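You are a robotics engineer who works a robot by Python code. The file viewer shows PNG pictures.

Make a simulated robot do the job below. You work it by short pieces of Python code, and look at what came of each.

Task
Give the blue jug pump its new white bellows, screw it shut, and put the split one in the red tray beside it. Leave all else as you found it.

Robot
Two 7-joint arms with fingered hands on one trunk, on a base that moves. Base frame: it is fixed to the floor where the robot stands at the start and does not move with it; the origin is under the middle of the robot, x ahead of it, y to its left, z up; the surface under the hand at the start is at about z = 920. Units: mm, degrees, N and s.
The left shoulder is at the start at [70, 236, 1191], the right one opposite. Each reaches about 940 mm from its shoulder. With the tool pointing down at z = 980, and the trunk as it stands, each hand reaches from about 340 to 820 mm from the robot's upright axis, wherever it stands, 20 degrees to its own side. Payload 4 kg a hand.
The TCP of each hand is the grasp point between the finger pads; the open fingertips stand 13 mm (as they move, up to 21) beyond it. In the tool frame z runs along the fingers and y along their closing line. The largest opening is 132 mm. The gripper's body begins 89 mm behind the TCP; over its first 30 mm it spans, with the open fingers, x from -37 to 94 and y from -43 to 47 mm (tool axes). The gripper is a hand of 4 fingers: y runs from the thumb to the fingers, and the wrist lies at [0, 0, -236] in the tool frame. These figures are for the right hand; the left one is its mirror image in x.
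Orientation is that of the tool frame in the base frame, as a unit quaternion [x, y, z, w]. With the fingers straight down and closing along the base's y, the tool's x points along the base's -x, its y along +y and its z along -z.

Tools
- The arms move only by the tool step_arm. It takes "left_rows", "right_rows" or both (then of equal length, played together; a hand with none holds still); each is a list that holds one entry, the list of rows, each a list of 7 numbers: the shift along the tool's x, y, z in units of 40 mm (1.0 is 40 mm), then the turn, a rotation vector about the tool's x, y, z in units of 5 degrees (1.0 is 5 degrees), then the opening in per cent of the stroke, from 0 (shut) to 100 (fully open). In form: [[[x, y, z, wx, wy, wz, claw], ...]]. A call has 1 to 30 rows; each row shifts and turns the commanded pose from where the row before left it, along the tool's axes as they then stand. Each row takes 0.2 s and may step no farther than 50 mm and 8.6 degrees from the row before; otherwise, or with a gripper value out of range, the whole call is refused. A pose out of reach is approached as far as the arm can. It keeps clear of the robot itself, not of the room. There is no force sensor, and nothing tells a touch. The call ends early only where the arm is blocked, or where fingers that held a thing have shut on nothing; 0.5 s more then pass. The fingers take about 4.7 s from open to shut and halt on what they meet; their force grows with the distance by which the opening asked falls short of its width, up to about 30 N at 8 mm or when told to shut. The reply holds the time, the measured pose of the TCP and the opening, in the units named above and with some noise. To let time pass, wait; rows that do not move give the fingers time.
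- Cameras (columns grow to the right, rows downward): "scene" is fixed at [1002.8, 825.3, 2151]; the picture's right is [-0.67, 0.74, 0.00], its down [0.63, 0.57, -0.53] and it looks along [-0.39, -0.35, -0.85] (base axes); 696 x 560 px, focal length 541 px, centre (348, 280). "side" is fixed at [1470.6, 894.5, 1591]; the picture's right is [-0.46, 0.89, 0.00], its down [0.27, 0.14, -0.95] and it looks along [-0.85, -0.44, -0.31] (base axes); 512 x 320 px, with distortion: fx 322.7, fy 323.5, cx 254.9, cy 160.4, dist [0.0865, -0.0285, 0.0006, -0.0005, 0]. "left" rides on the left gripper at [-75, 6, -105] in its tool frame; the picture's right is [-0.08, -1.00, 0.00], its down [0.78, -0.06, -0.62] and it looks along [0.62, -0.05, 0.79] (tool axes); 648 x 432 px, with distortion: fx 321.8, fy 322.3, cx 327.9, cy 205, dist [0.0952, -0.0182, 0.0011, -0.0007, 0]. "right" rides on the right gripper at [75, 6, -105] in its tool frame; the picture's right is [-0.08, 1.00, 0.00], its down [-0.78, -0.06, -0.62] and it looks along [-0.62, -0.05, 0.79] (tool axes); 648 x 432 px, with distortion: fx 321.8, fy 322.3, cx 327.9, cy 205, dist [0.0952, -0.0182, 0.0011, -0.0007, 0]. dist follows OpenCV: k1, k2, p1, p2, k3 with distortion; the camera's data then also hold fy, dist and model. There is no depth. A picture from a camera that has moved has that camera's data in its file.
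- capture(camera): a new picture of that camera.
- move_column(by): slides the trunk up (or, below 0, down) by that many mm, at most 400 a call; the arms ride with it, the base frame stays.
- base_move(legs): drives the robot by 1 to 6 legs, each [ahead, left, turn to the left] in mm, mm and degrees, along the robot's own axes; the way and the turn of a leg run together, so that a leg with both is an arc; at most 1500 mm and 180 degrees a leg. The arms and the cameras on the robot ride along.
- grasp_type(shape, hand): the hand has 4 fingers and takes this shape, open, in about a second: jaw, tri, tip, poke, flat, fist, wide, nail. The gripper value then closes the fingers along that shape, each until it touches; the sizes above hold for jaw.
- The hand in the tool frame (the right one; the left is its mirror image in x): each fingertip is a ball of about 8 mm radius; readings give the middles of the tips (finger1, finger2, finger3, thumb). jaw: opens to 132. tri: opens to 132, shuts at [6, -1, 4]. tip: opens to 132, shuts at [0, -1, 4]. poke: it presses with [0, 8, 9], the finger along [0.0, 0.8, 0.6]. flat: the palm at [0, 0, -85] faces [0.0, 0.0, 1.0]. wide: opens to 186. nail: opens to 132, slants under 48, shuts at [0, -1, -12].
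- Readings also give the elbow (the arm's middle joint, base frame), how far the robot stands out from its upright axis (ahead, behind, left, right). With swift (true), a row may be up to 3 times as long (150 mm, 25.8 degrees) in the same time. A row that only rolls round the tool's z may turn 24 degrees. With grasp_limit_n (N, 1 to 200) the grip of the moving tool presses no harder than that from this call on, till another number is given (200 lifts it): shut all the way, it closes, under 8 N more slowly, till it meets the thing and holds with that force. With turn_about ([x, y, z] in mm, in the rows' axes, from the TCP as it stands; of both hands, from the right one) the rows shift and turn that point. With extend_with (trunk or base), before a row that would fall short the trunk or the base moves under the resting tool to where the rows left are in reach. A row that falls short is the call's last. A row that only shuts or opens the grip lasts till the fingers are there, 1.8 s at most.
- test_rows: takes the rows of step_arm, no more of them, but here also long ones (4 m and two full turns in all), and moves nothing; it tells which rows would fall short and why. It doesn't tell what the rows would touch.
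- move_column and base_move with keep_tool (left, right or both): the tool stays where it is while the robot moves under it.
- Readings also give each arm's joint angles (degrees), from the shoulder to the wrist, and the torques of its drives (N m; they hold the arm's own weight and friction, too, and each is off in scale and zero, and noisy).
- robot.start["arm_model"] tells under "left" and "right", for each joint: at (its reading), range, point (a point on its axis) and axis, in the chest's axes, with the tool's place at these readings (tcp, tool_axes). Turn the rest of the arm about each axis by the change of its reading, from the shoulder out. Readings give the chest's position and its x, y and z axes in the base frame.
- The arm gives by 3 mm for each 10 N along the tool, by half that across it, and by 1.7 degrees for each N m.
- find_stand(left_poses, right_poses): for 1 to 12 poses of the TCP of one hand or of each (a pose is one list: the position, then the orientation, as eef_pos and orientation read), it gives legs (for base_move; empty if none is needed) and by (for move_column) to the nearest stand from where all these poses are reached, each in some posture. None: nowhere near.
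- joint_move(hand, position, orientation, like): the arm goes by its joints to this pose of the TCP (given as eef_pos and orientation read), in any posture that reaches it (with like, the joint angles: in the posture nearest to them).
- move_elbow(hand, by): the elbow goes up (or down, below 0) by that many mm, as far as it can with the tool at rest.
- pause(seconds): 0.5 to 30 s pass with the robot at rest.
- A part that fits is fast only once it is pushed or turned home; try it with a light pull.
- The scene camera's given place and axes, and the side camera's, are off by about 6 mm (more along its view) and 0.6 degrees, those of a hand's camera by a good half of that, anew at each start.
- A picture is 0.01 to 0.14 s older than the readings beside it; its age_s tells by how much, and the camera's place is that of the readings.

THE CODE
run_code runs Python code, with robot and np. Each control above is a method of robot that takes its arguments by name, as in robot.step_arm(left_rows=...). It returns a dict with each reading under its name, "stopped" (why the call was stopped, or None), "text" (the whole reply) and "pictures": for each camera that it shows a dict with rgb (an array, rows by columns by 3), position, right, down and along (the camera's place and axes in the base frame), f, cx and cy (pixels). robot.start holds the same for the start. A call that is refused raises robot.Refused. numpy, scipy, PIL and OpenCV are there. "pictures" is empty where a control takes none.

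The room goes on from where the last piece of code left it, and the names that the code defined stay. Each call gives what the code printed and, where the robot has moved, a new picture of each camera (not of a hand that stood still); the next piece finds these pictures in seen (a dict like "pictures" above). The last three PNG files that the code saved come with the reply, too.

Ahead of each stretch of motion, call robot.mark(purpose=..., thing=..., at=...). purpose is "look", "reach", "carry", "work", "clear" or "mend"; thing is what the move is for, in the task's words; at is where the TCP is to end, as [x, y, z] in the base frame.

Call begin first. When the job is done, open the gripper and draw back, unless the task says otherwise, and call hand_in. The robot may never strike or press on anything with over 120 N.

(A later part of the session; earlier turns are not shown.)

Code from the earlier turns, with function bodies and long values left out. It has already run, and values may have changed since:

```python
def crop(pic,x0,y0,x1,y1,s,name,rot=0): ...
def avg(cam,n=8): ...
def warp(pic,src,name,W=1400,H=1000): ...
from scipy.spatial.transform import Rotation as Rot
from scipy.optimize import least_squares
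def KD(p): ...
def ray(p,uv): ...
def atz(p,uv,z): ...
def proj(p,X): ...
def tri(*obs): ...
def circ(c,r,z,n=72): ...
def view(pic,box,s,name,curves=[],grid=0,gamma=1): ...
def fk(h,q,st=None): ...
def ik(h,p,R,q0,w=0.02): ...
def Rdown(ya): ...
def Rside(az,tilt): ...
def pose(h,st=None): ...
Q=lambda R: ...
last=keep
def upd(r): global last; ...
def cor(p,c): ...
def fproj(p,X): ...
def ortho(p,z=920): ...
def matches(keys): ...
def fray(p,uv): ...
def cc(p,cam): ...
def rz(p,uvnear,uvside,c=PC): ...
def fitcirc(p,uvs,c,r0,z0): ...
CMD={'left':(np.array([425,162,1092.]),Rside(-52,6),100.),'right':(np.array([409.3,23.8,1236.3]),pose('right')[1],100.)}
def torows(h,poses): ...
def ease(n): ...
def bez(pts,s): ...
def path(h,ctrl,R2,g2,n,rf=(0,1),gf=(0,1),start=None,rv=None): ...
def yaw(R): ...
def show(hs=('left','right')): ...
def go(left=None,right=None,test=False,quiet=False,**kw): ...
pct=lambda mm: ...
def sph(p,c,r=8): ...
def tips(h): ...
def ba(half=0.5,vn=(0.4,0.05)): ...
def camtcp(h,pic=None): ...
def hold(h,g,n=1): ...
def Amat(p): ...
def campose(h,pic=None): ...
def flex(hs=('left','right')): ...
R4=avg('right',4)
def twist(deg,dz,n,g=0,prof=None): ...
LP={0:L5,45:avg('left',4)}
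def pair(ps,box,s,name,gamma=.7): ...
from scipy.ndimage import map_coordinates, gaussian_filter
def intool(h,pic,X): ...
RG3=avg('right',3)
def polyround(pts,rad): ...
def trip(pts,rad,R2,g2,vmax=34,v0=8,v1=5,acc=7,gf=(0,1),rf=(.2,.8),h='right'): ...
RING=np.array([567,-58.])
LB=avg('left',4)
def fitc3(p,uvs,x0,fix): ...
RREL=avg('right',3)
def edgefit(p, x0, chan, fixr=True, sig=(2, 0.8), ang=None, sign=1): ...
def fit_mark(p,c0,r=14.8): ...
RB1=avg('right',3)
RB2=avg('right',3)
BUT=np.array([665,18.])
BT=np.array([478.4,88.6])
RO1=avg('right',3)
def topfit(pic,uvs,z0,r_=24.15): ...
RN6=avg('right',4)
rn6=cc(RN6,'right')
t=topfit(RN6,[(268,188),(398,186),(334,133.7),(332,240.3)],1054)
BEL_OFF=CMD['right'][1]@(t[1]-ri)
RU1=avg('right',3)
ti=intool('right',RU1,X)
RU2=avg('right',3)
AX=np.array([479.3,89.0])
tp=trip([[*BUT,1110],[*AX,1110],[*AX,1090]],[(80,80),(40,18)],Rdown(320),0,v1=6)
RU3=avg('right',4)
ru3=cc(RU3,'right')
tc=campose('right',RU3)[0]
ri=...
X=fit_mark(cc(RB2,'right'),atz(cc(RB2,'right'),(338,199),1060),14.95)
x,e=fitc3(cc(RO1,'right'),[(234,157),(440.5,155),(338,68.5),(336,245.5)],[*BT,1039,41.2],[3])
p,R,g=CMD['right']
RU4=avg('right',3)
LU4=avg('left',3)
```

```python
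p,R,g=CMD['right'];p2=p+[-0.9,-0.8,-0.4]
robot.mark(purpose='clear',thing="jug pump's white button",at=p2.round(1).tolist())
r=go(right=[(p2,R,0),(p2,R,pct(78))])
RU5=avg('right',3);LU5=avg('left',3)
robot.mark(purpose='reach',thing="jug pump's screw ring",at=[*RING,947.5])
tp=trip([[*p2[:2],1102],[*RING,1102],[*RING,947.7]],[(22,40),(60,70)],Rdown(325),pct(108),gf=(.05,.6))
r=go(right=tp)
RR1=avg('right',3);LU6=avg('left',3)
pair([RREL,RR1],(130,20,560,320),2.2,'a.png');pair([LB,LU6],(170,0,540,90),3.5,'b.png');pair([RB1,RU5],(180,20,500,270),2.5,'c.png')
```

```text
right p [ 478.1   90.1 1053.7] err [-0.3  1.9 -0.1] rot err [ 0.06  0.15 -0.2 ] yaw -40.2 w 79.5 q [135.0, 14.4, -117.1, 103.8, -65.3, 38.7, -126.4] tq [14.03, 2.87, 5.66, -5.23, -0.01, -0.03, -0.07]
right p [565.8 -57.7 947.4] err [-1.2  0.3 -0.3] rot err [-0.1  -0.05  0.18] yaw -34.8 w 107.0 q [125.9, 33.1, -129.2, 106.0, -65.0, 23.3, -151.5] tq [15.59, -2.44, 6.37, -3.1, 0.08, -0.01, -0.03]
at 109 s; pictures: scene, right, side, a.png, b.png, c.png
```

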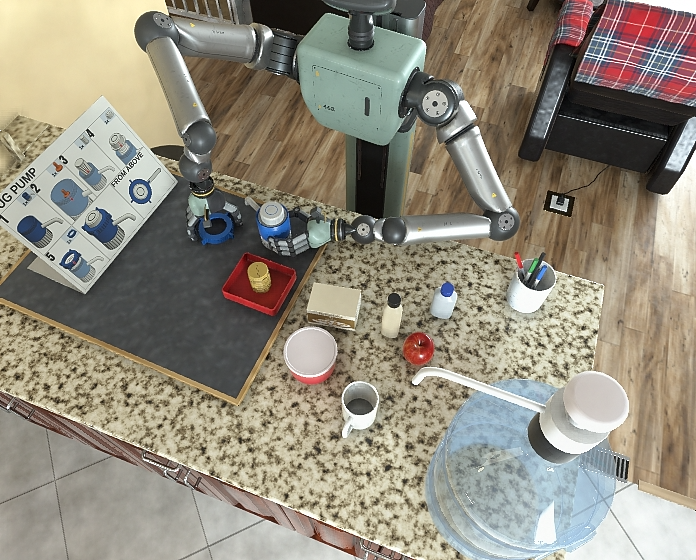

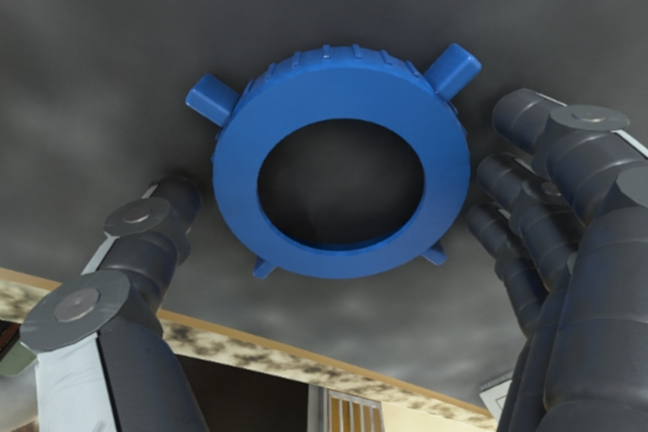

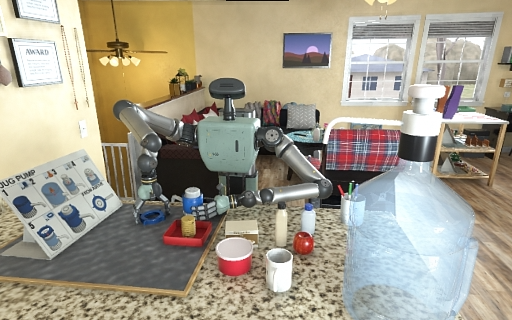

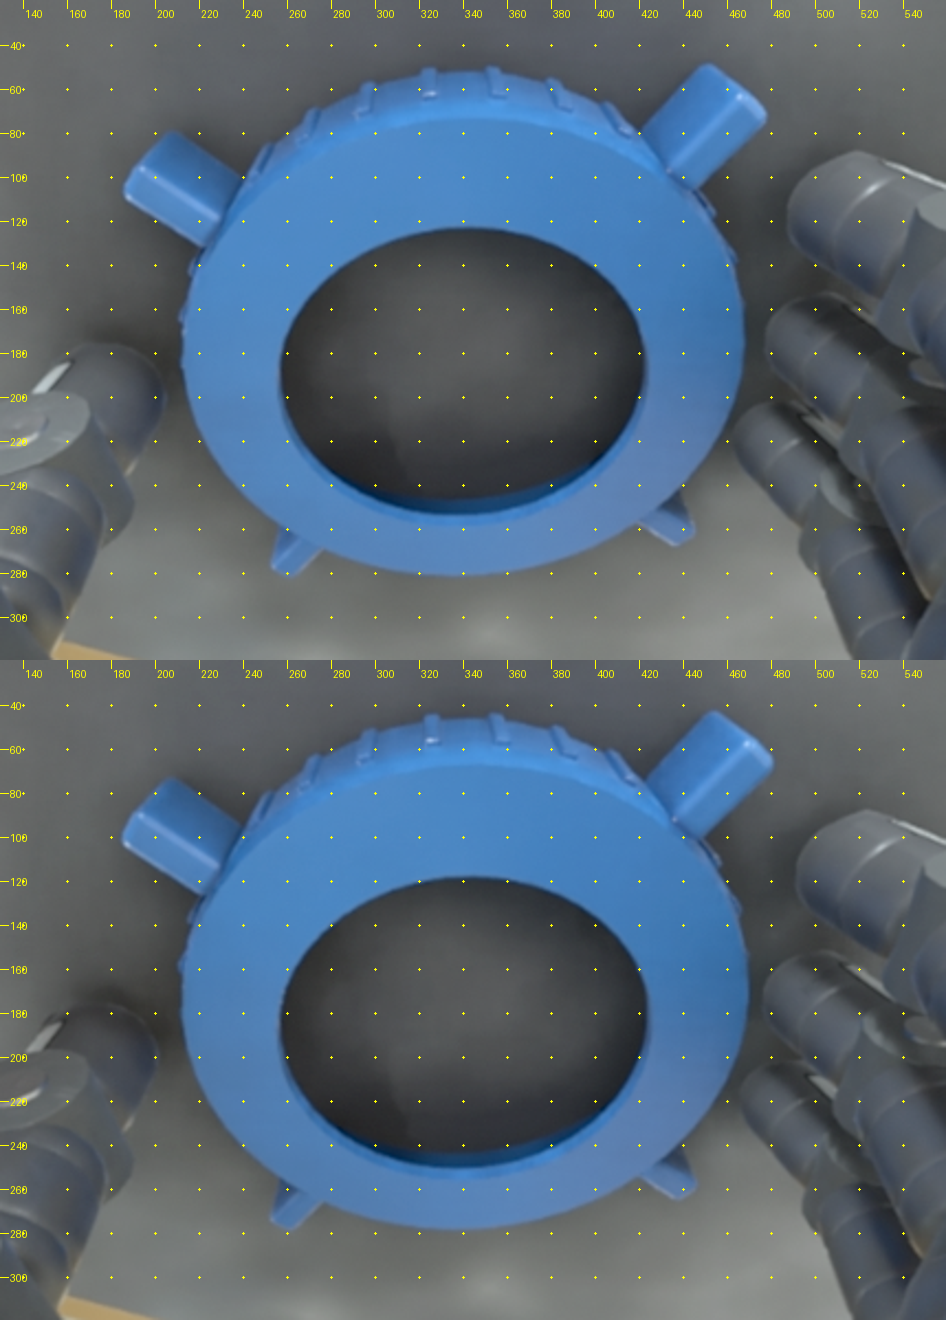

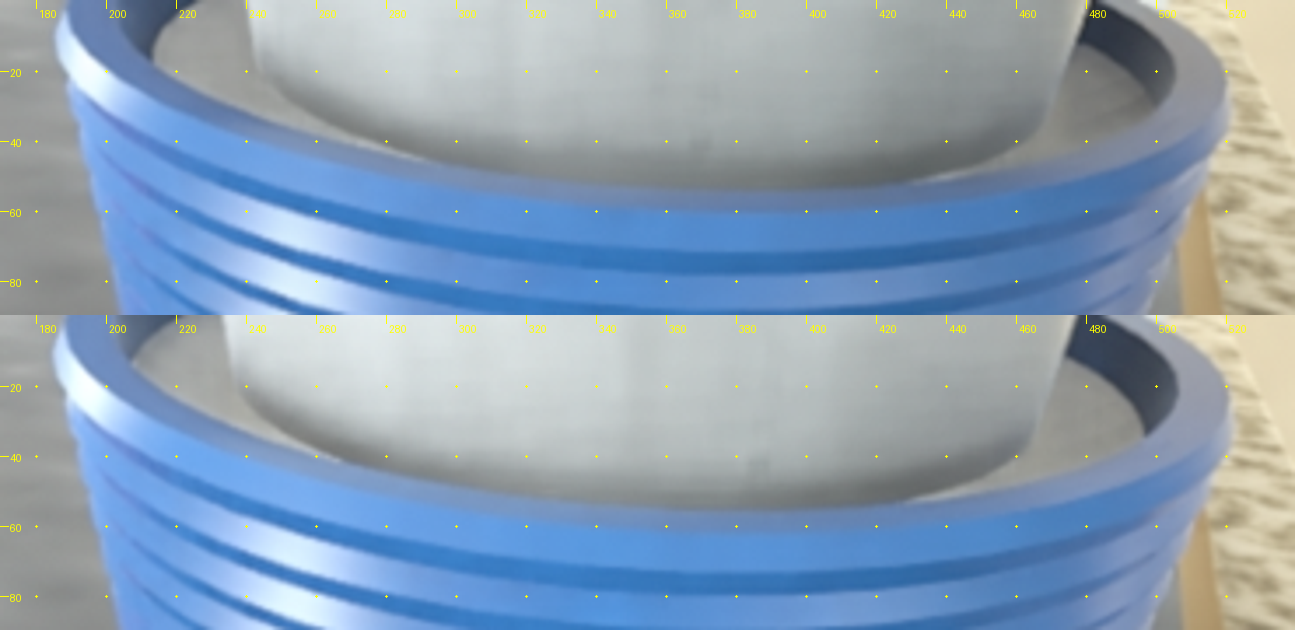

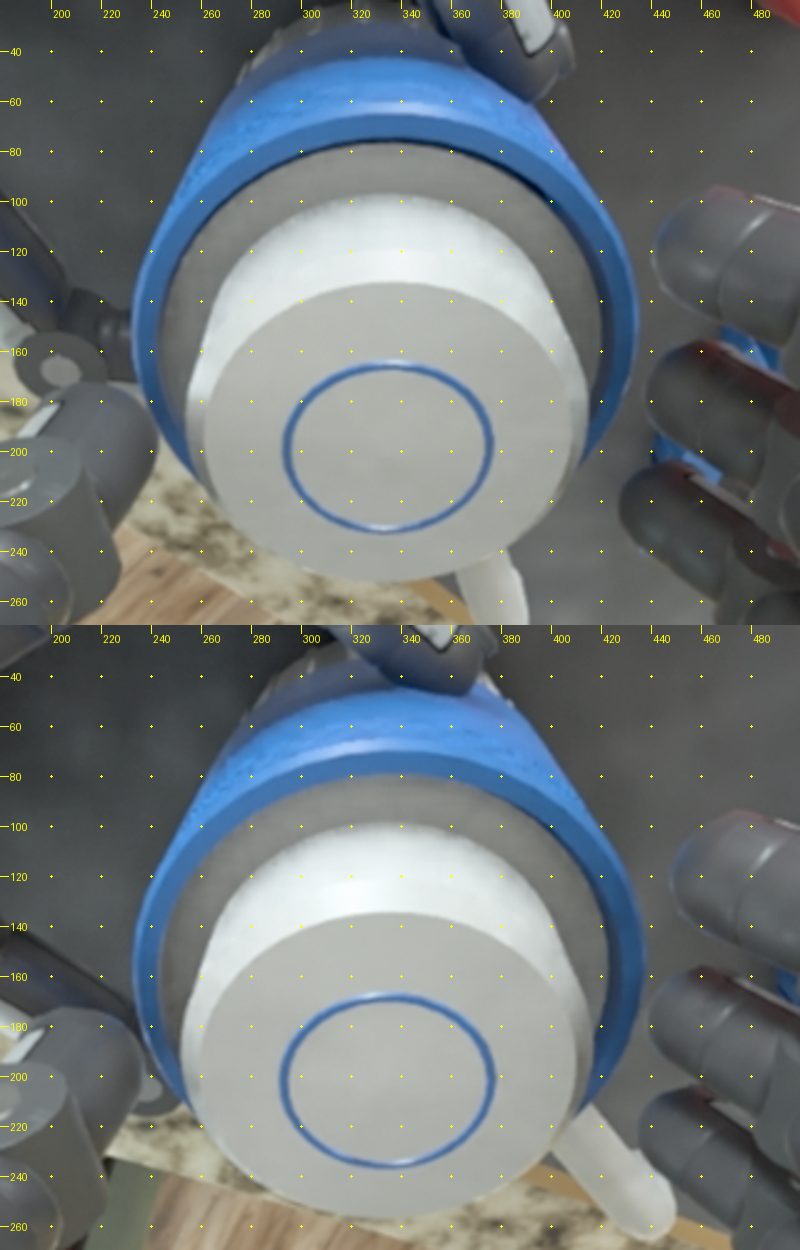

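```python
p,R,g=CMD['right'];p2=p+R@[1.4,0.5,-0.5]
r=go(right=[(p2,R,pct(100)),(p2,R,0)],grasp_limit_n=200);print(last['right_fingertips'])
assert 76<last['right_width']<88
RR2=avg('right',3)
AX=np.array([478.5,88.9])
robot.mark(purpose='carry',thing="jug pump's screw ring (onto the body)",at=[*AX,1041])
tp=trip([[*p2[:2],1102],[*AX,1102],[*AX,1083]],[(70,60),(40,17)],Rdown(311),0,v1=6)
r=go(right=tp);flex(['right'])
RR3=avg('right',4)
view(RR3,(170,10,500,300),3.6,'a.png',grid=10,gamma=.7)
pair([R4,RR2],(130,20,560,320),2,'b.png')
```

```text
right p [567.8 -57.8 947.4] err [-0.41 -0.66 -0.8 ] rot err [-0.1  -0.05  0.18] yaw -34.8 w 79.9 q [125.8, 32.9, -129.2, 105.4, -64.9, 23.5, -151.7] tq [15.36, -3.38, 6.68, -3.35, 0.0, -0.02, -0.05]
[[22.9, 45.1, 5.0], [0.1, 51.9, 4.6], [-22.7, 46.7, 4.6], [-0.4, -54.1, 3.4]]
right p [ 477.7   88.  1082.1] err [-0.8 -0.9 -0.9] rot err [0.03 0.25 0.07] yaw -48.9 w 79.9 q [137.8, 14.3, -116.5, 102.2, -67.1, 42.3, -119.4] tq [13.55, 3.16, 5.62, -5.34, 0.09, -0.11, -0.02]
  cam right [ 478.58   89.66 1083.  ] minus cmd [0.08 0.76 0.  ] rot [0.04 0.22 0.03]
at 114 s; pictures: scene, right, side, a.png, b.png
```

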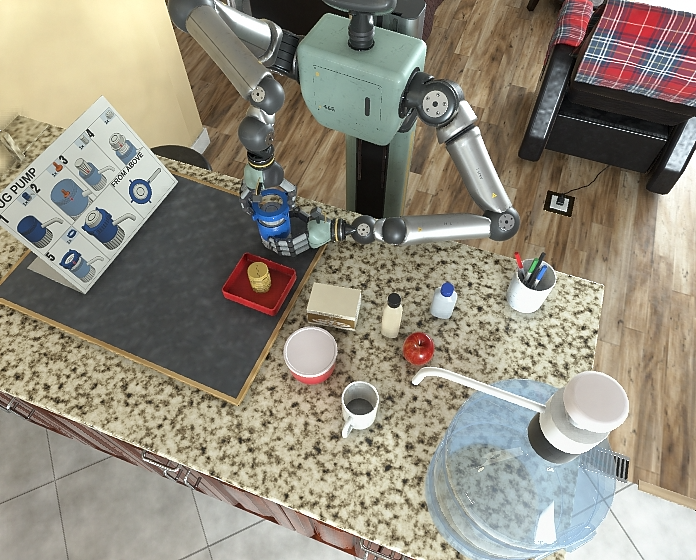

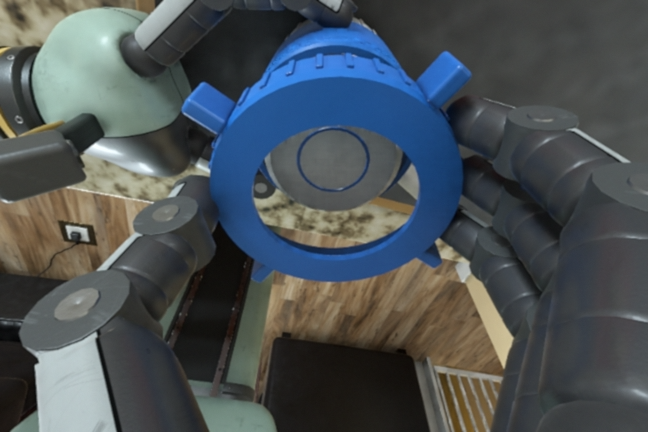

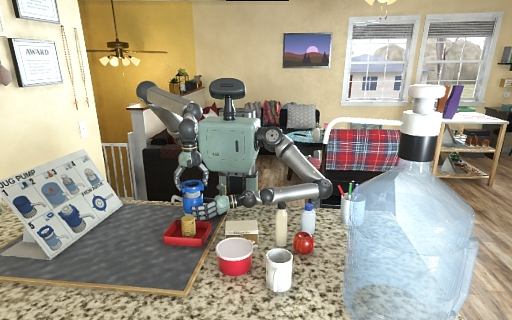

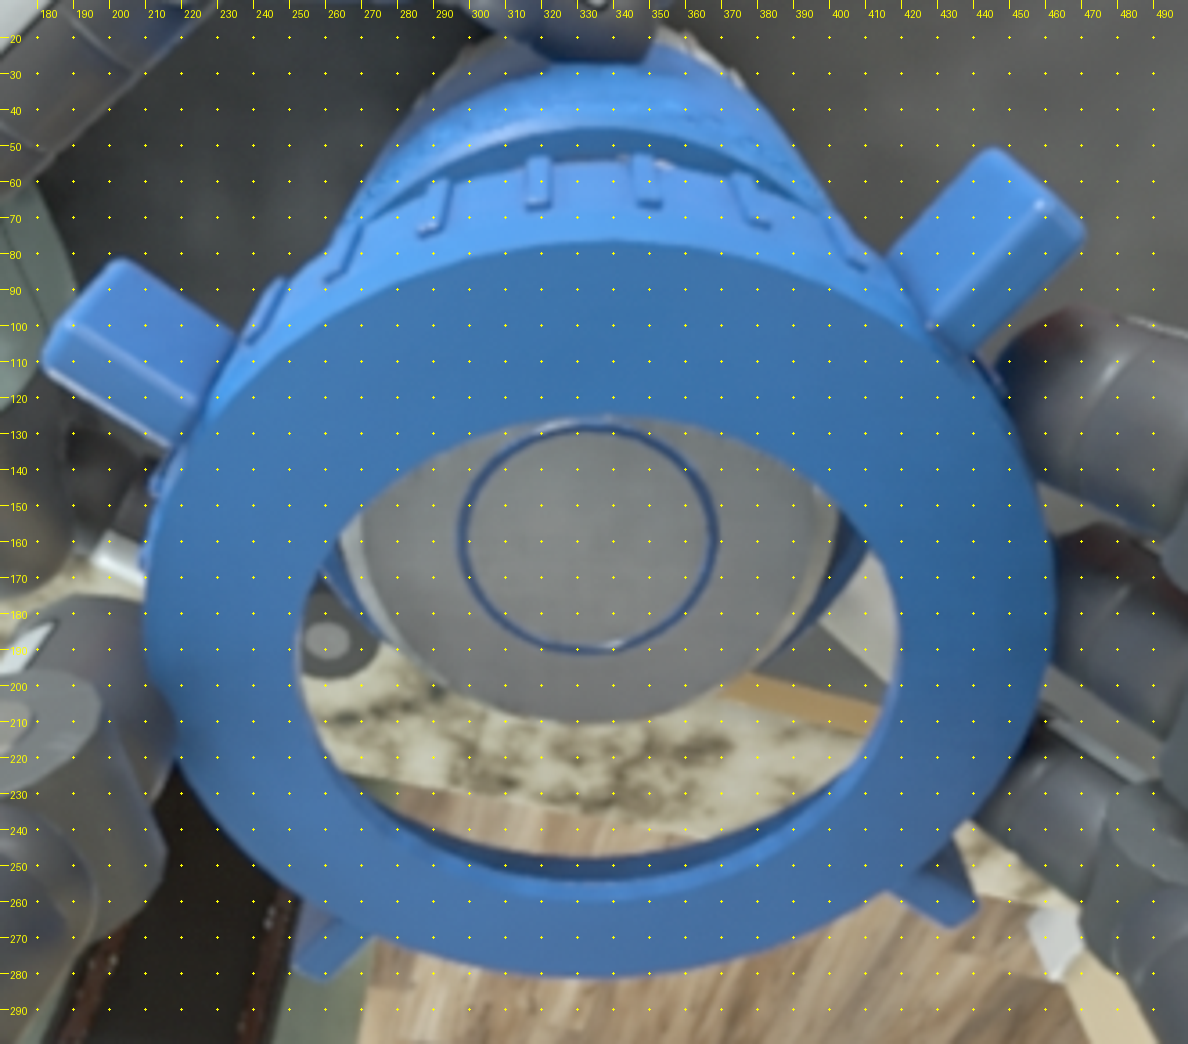

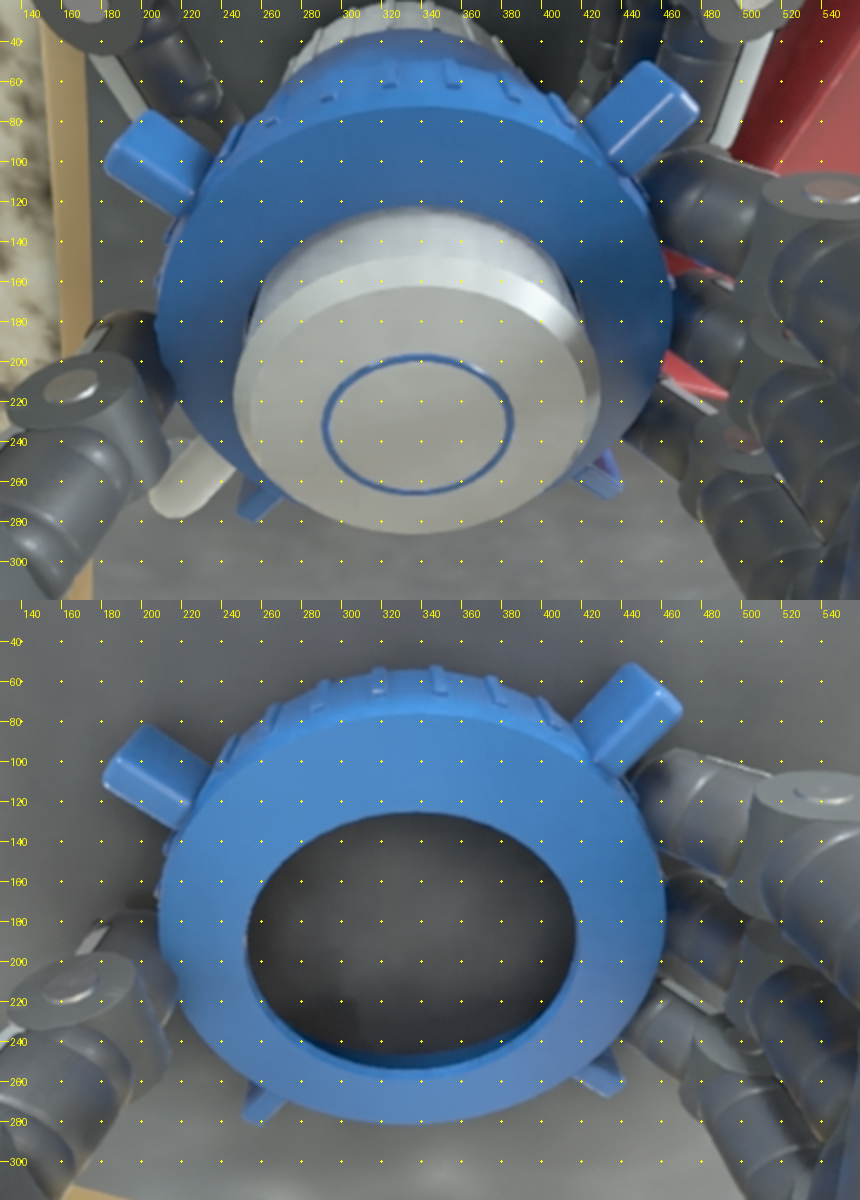

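```python
rr3=cc(RR3,'right');tc=campose('right',RR3)[0]
X=fit_mark(rr3,atz(rr3,(333,159.5),tc[2]-24),14.95);print('button',intool('right',RR3,X))
x,e=fitc3(rr3,[(209.5,183),(463,178),(338,76.5),(333,281),(245,110),(430,108),(243,250),(425,247)],[*tc[:2],tc[2]+4,45.3],[3]);print('ring top',intool('right',RR3,x[:3]),e)
x2,e=fitc3(rr3,[(251.5,191),(419.5,188),(337,125),(333,259.5)],[*x[:3],32],[2]);print('hole',intool('right',RR3,x2[:3]),x2[3],e)
x,e=fitc3(rr3,[(334,45),(285,60),(385,59),(265,178),(400,175)],[*tc[:2],tc[2]-44,41.2],[3]);print('rim',intool('right',RR3,x[:3]),e)
r4=cc(R4,'right');t4=campose('right',R4)[0]
x,e=fitc3(r4,[(208,180),(465.5,175),(338,72.5),(245,105),(430,103)],[*t4[:2],t4[2]+4,45.3],[3]);print('ring top at first grip',intool('right',R4,x[:3]),e)
```

```text
button [  1.91  -9.08 197.26]
ring top [-0.79 -1.12 -2.12] 0.7965762742967186
hole [-1.03 -1.   -2.12] 30.940979709881073 0.01349903952789333
rim [ 1.12 -1.02 44.99] 0.5042933507104834
ring top at first grip [ 0.65 -0.62 -3.93] 0.05159381390058826
at 114 s; pictures: none, as the robot has not moved
```

```python
x,e=fitc3(rr3,[(297.7,160),(368,158.5),(334,128),(332,190.5)],[*tc[:2],tc[2]-24,14.95],[3]);print('button',intool('right',RR3,x[:3]),e)
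def ringpose(pic,c0):
    p=cc(pic,'right');t0,Rc=campose('right',pic);a=p['rgb'].astype(float);B=gaussian_filter(a[...,2]-a[...,0],.7)
    pts=[]
    for r_,angs,sg in ((31.5,np.arange(-75,76,6),1),(45.5,np.r_[np.arange(75,120,5),np.arange(150,211,5),np.arange(245,290,5)],-1)):
        for an in np.radians(angs):
            rs=r_+np.linspace(-3,3,61);uv=fproj(p,t0+(np.array(c0)+np.stack([rs*np.cos(an),rs*np.sin(an),0*rs],1))@Rc.T)
            g=sg*np.gradient(map_coordinates(B,[uv[:,1],uv[:,0]],order=3));i=g.argmax();o,d=ray(p,uv[i]);pts.append((Rc.T@(o-t0),Rc.T@d,r_))
    def f(x):
        n=np.array([np.radians(x[3]),np.radians(x[4]),1]);out=[]
        for o,d,r_ in pts:
            X=o+d*((x[:3]-o)@n)/(d@n);out.append(np.linalg.norm(X-x[:3])-(45.3 if r_>40 else x[5]))
        return out
    s=least_squares(f,[*c0,0,0,31.3],loss='soft_l1',f_scale=.2);return s.x,np.sqrt(np.mean(s.fun**2))
print('on mat',ringpose(RR1,[2,1,-3]));print('rel',ringpose(RREL,[0,.5,-3]));print('gripped',ringpose(RR2,[-.8,-1,-2.5]));print('now',ringpose(RR3,[-.8,-1,-2.5]))
```

```text
button [ 3.19 -1.14 21.13] 0.12692150546410907
on mat (array([ 1.76,  1.  , -2.87,  0.04, -0.15, 30.58]), np.float64(0.046585994243907435))
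rel (array([ 0.22,  0.64, -3.  , -0.27, -0.14, 30.51]), np.float64(0.05587554065374659))
gripped (array([-0.63, -1.  , -2.67, -0.07, -0.02, 30.61]), np.float64(0.24568174558428446))
now (array([-0.54, -0.9 , -2.73,  0.1 , -0.06, 30.7 ]), np.float64(0.335308070491637))
at 114 s; pictures: none, as the robot has not moved
```

```python
p,R,g=CMD['right'];G=p+R@[2.1,-0.1,0];G[2]=1042.3
r=go(right=path('right',[G+[0,0,28],G+[0,0,25],G],R,0,7));show(['left']);flex()
RR4=avg('right',3);LR4=avg('left',3)
pair([LP['o3'],LR4],(80,0,640,200),2.4,'a.png');pair([RG3,RR4],(160,20,520,300),2,'b.png')
```

```text
right p [ 479.2   90.3 1044.7] err [-0.82 -0.05  2.4 ] rot err [-0.04  0.11 -0.04] yaw -49.0 w 79.9 q [133.8, 14.2, -117.1, 104.0, -65.1, 37.3, -117.2] tq [12.01, 1.55, 4.89, -4.63, 0.79, -0.3, -0.09]
left p [475.7  93.  975.7] err [-0.15  1.95  0.39] rot err [0.23 0.12 0.03] yaw 38.0 w 72.2 q [33.8, 51.4, -59.9, 125.4, -10.0, -1.7, 143.8] tq [20.3, 2.29, 11.44, 9.46, 3.37, 2.34, 0.04]
  cam left [474.9   94.59 974.21] minus cmd [-0.96  3.54 -1.09] rot [ 0.1   0.08 -0.1 ]
  cam right [ 477.79   90.66 1043.58] minus cmd [-2.22  0.31  1.28] rot [-0.02  0.16  0.03]
at 115 s; pictures: scene, right, side, a.png, b.png
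```

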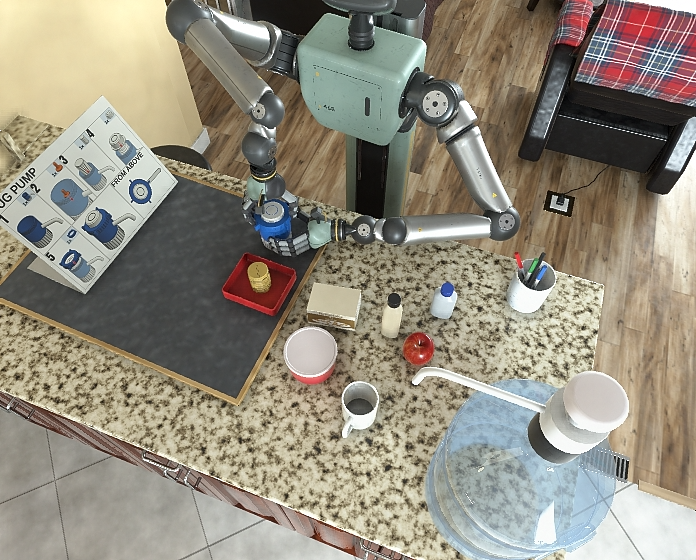

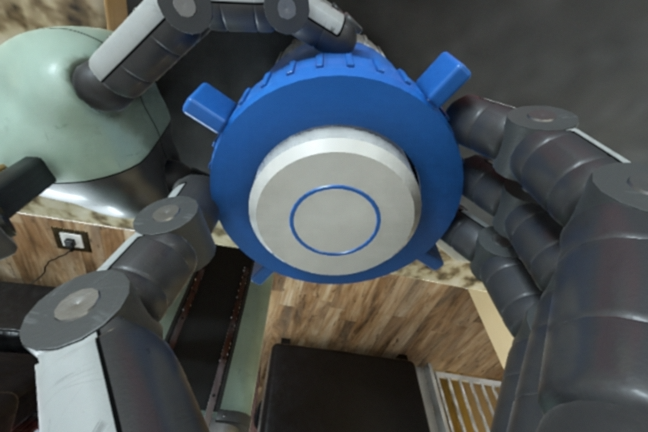

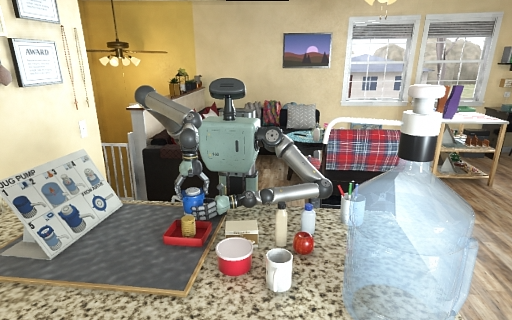

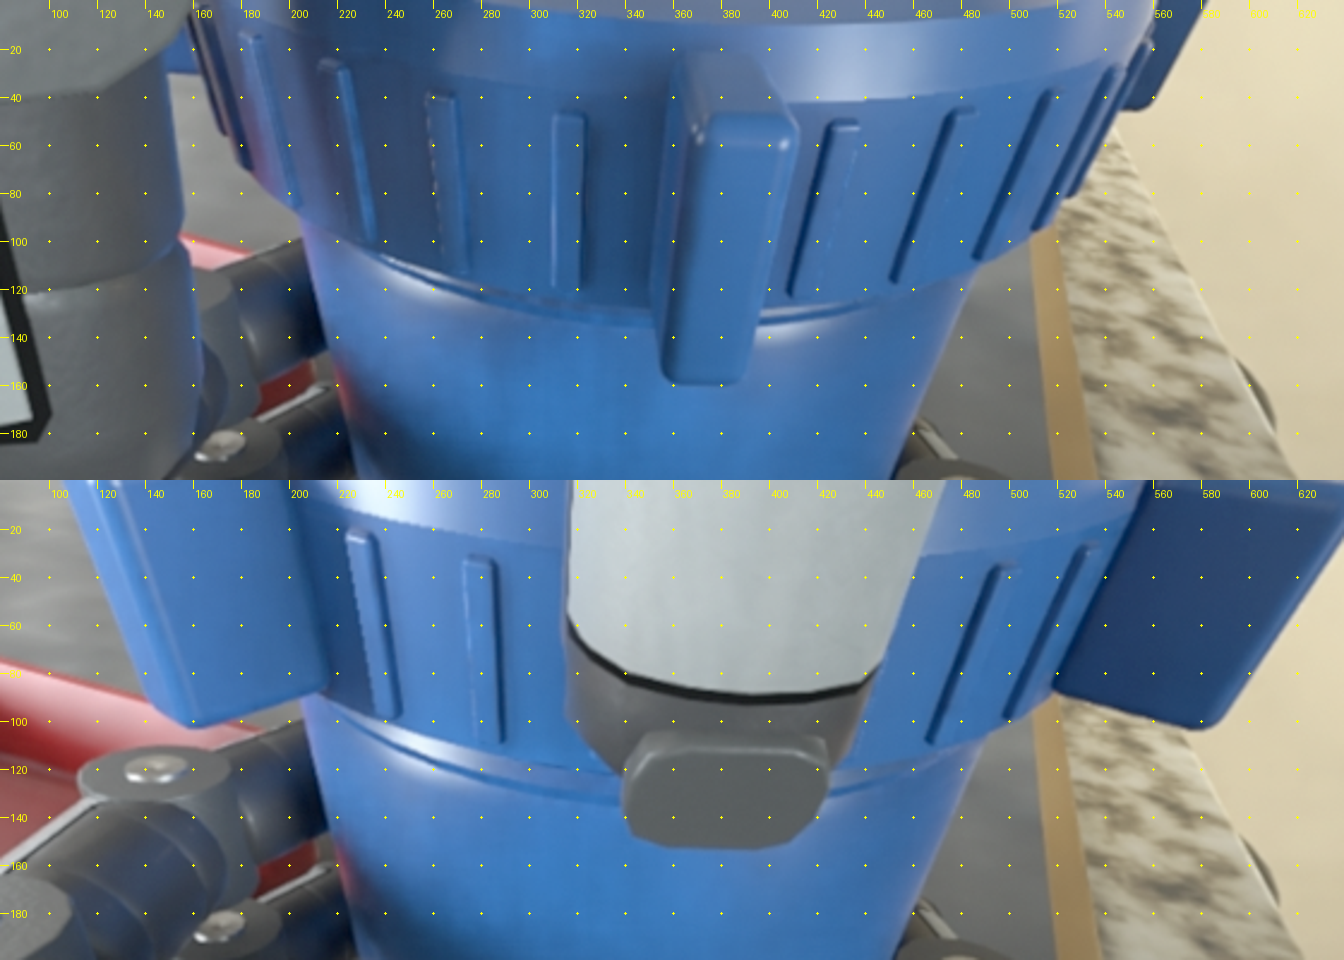

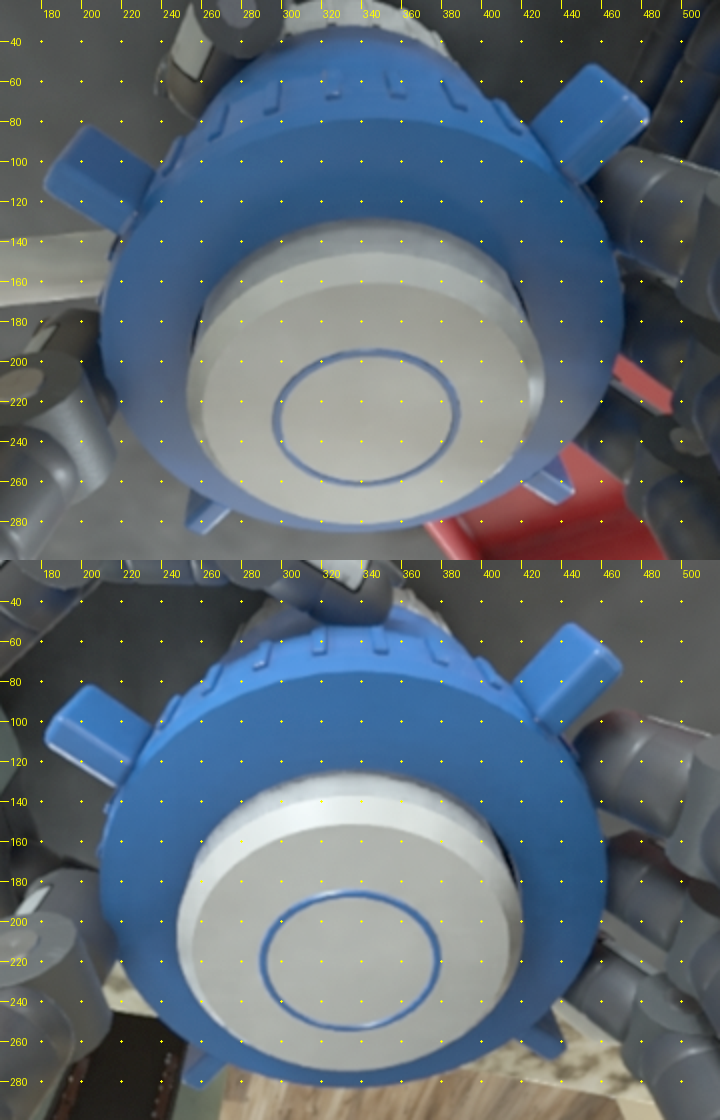

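```python
def twist2(deg,z1,n,g,axis,off=(0,0),prof=None):
    p,R,_=CMD['right'];s=ease(n) if prof is None else np.array(prof);o=np.array([*off,0.]);c0=p+R@o;out=[]
    for i,x in enumerate(s):
        Ri=Rot.from_euler('z',deg*x,degrees=True).as_matrix()@R;b=min(1,(i+1)/4)
        c=np.array([*(c0[:2]*(1-b)+np.array(axis)*b),p[2]+(z1-p[2])*x]);out.append((c-Ri@o,Ri,g))
    return out
AX=np.array([478.2,89.5])
robot.mark(purpose='work',thing="jug pump's screw ring (screw shut)",at=[*AX,1040])
r=go(right=twist2(-272,1040.0,17,0,AX,(-.5,-.9)));show(['left']);flex()
RS1=avg('right',3);LS1=avg('left',3)
pair([LR4,LS1,LP[0]],(80,0,640,200),2.4,'a.png');pair([RR4,RS1],(160,20,520,300),2,'b.png')
print([l for l in r['text'].split('\n') if 'allow' in l])
```

```text
right p [ 477.9   91.6 1041.9] err [-0.68  1.15  1.9 ] rot err [-0.27  0.51  0.07] yaw 39.1 w 79.3 q [128.7, 15.7, -110.9, 102.6, -72.5, 34.6, 152.2] tq [12.88, 1.63, 5.53, -4.2, 0.54, -0.53, 0.02]
left p [476.1  92.5 975.6] err [0.25 1.45 0.29] rot err [ 0.34 -0.02 -0.16] yaw 37.8 w 72.2 q [33.9, 51.3, -60.0, 125.3, -10.0, -1.7, 143.6] tq [20.73, 1.84, 12.66, 11.01, 4.04, 3.0, 0.11]
  cam left [477.59  93.16 973.58] minus cmd [ 1.74  2.11 -1.73] rot [ 0.23 -0.28 -0.12]
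  cam right [ 478.07   91.44 1041.71] minus cmd [-0.51  0.99  1.71] rot [-0.26  0.64  0.1 ]
["right joints allow a turn about the tool's z of: [20.0, -340.0]"]
at 119 s; pictures: scene, right, side, a.png, b.png
```

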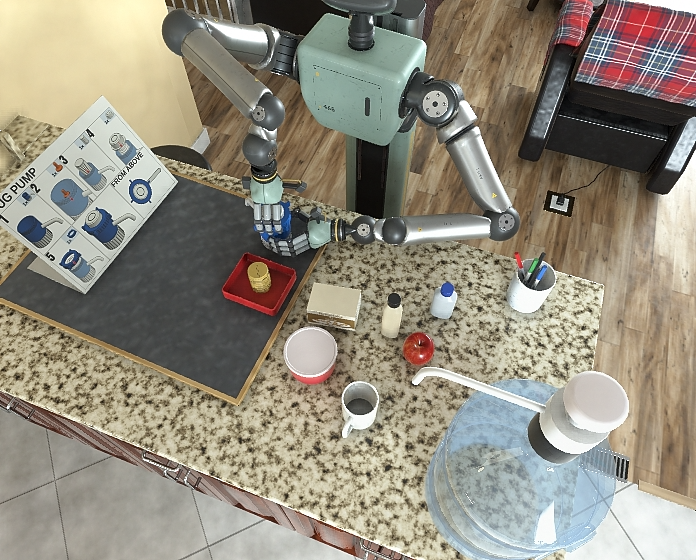

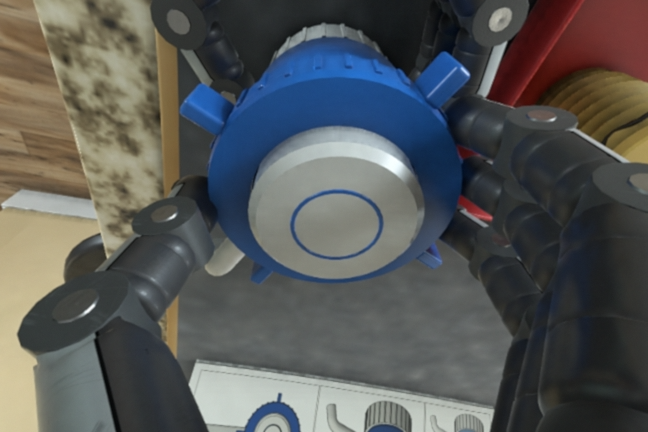

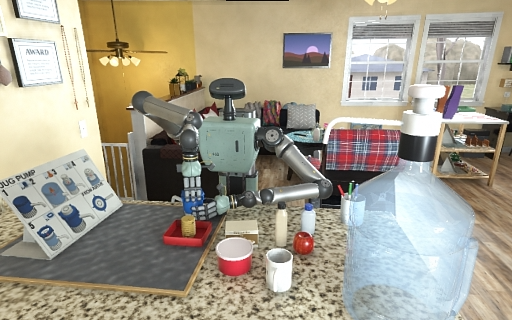

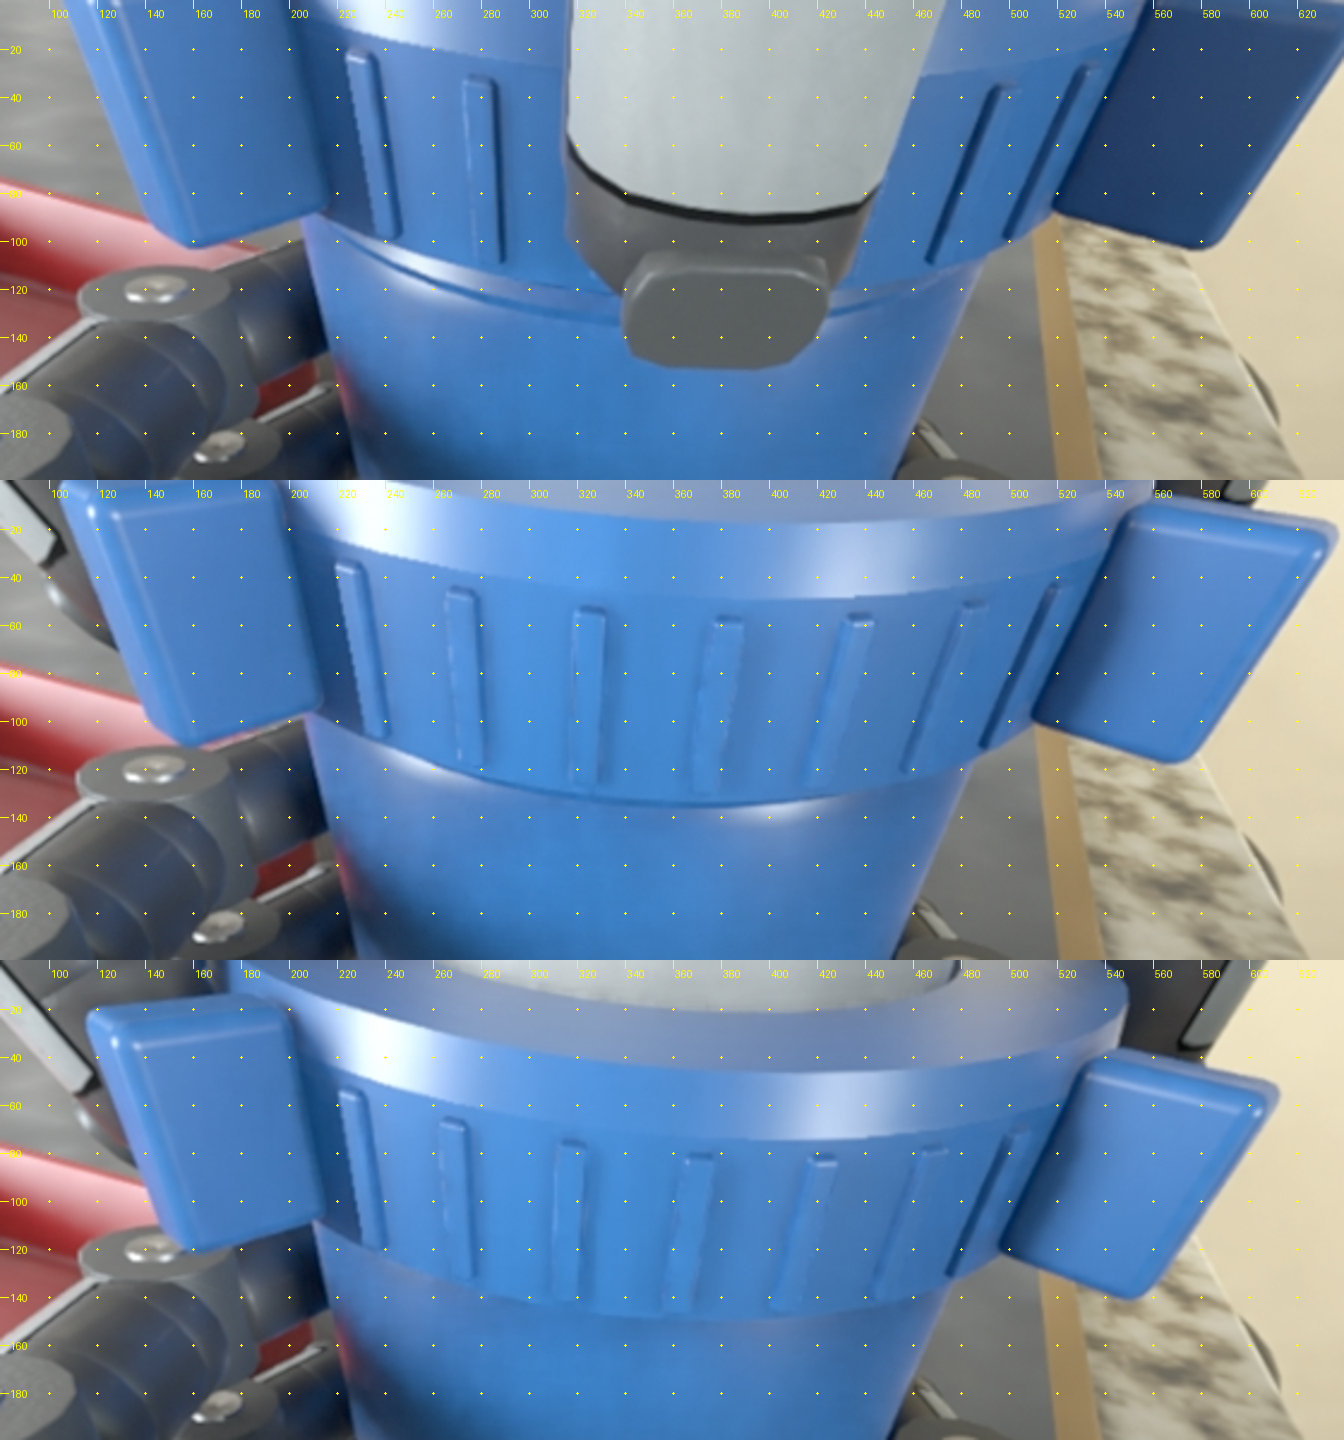

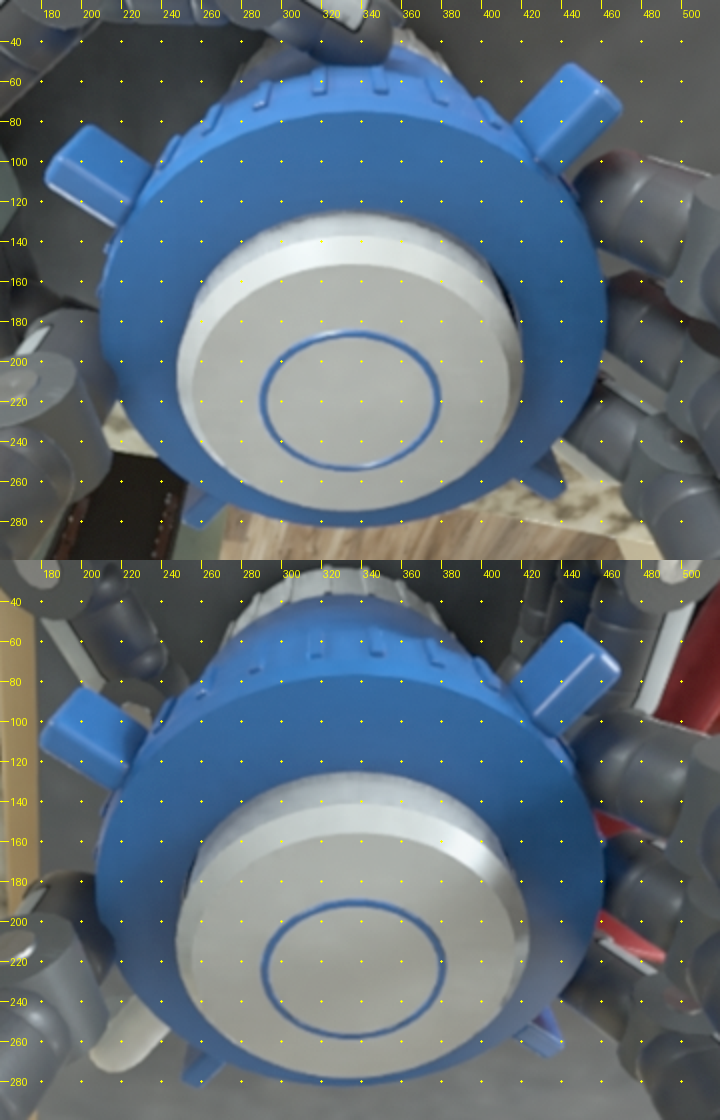

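```python
robot.mark(purpose='work',thing="jug pump's screw ring (regrip and screw shut)",at=[*AX,1038])
r=go(right=hold('right',100),quiet=True)
assert last['right_width']>124
LS1o=avg('left',3)
AX=np.array([478.2,89.3])
r=go(right=twist2(270,1040.5,15,100,AX),quiet=True)
RS2o=avg('right',3)
r=go(right=hold('right',0));print(last['right_fingertips'])
RS2=avg('right',3)
r=go(right=twist2(-270,1038.0,16,0,AX));show(['left']);flex()
RS3=avg('right',3);LS3=avg('left',3)
pair([LS1o,LS3,LP[0]],(80,0,640,200),2.4,'a.png');pair([RS2,RS3,R4],(160,20,520,300),2,'b.png')
print([l for l in r['text'].split('\n') if 'allow' in l])
```

```text
right p [ 478.3   90.8 1040.2] err [ 0.1  1.5 -0.3] rot err [ 0.18 -0.18  0.15] yaw -50.8 w 81.8 q [142.4, 9.8, -129.2, 106.8, -48.2, 41.3, -108.5] tq [13.47, 3.82, 4.21, -5.72, -0.2, 0.04, -0.11]
[[22.9, 47.0, 5.1], [-0.1, 52.3, 4.9], [-23.3, 47.6, 4.4], [-0.1, -51.7, 4.0]]
right p [ 475.    89.  1037.3] err [-3.2 -0.3 -0.7] rot err [-0.11  0.56 -0.08] yaw 38.9 w 81.4 q [129.3, 15.7, -112.1, 103.5, -70.9, 34.6, 153.3] tq [14.65, 1.84, 6.08, -5.43, 0.06, -0.69, -0.08]
left p [476.   93.7 976. ] err [0.15 2.65 0.69] rot err [ 0.41 -0.24 -0.17] yaw 37.8 w 72.1 q [34.0, 51.3, -59.9, 125.4, -10.1, -1.8, 143.5] tq [17.76, 3.59, 10.33, 9.72, 2.97, 2.2, 0.21]
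  cam left [476.58  92.44 973.92] minus cmd [ 0.72  1.4  -1.38] rot [ 0.32 -0.25 -0.17]
  cam right [ 477.62   90.4  1038.22] minus cmd [-0.58  1.1   0.22] rot [-0.18  0.66 -0.27]
["right joints allow a turn about the tool's z of: [20.0, -340.0]"]
at 131 s; pictures: scene, right, side, a.png, b.png
```

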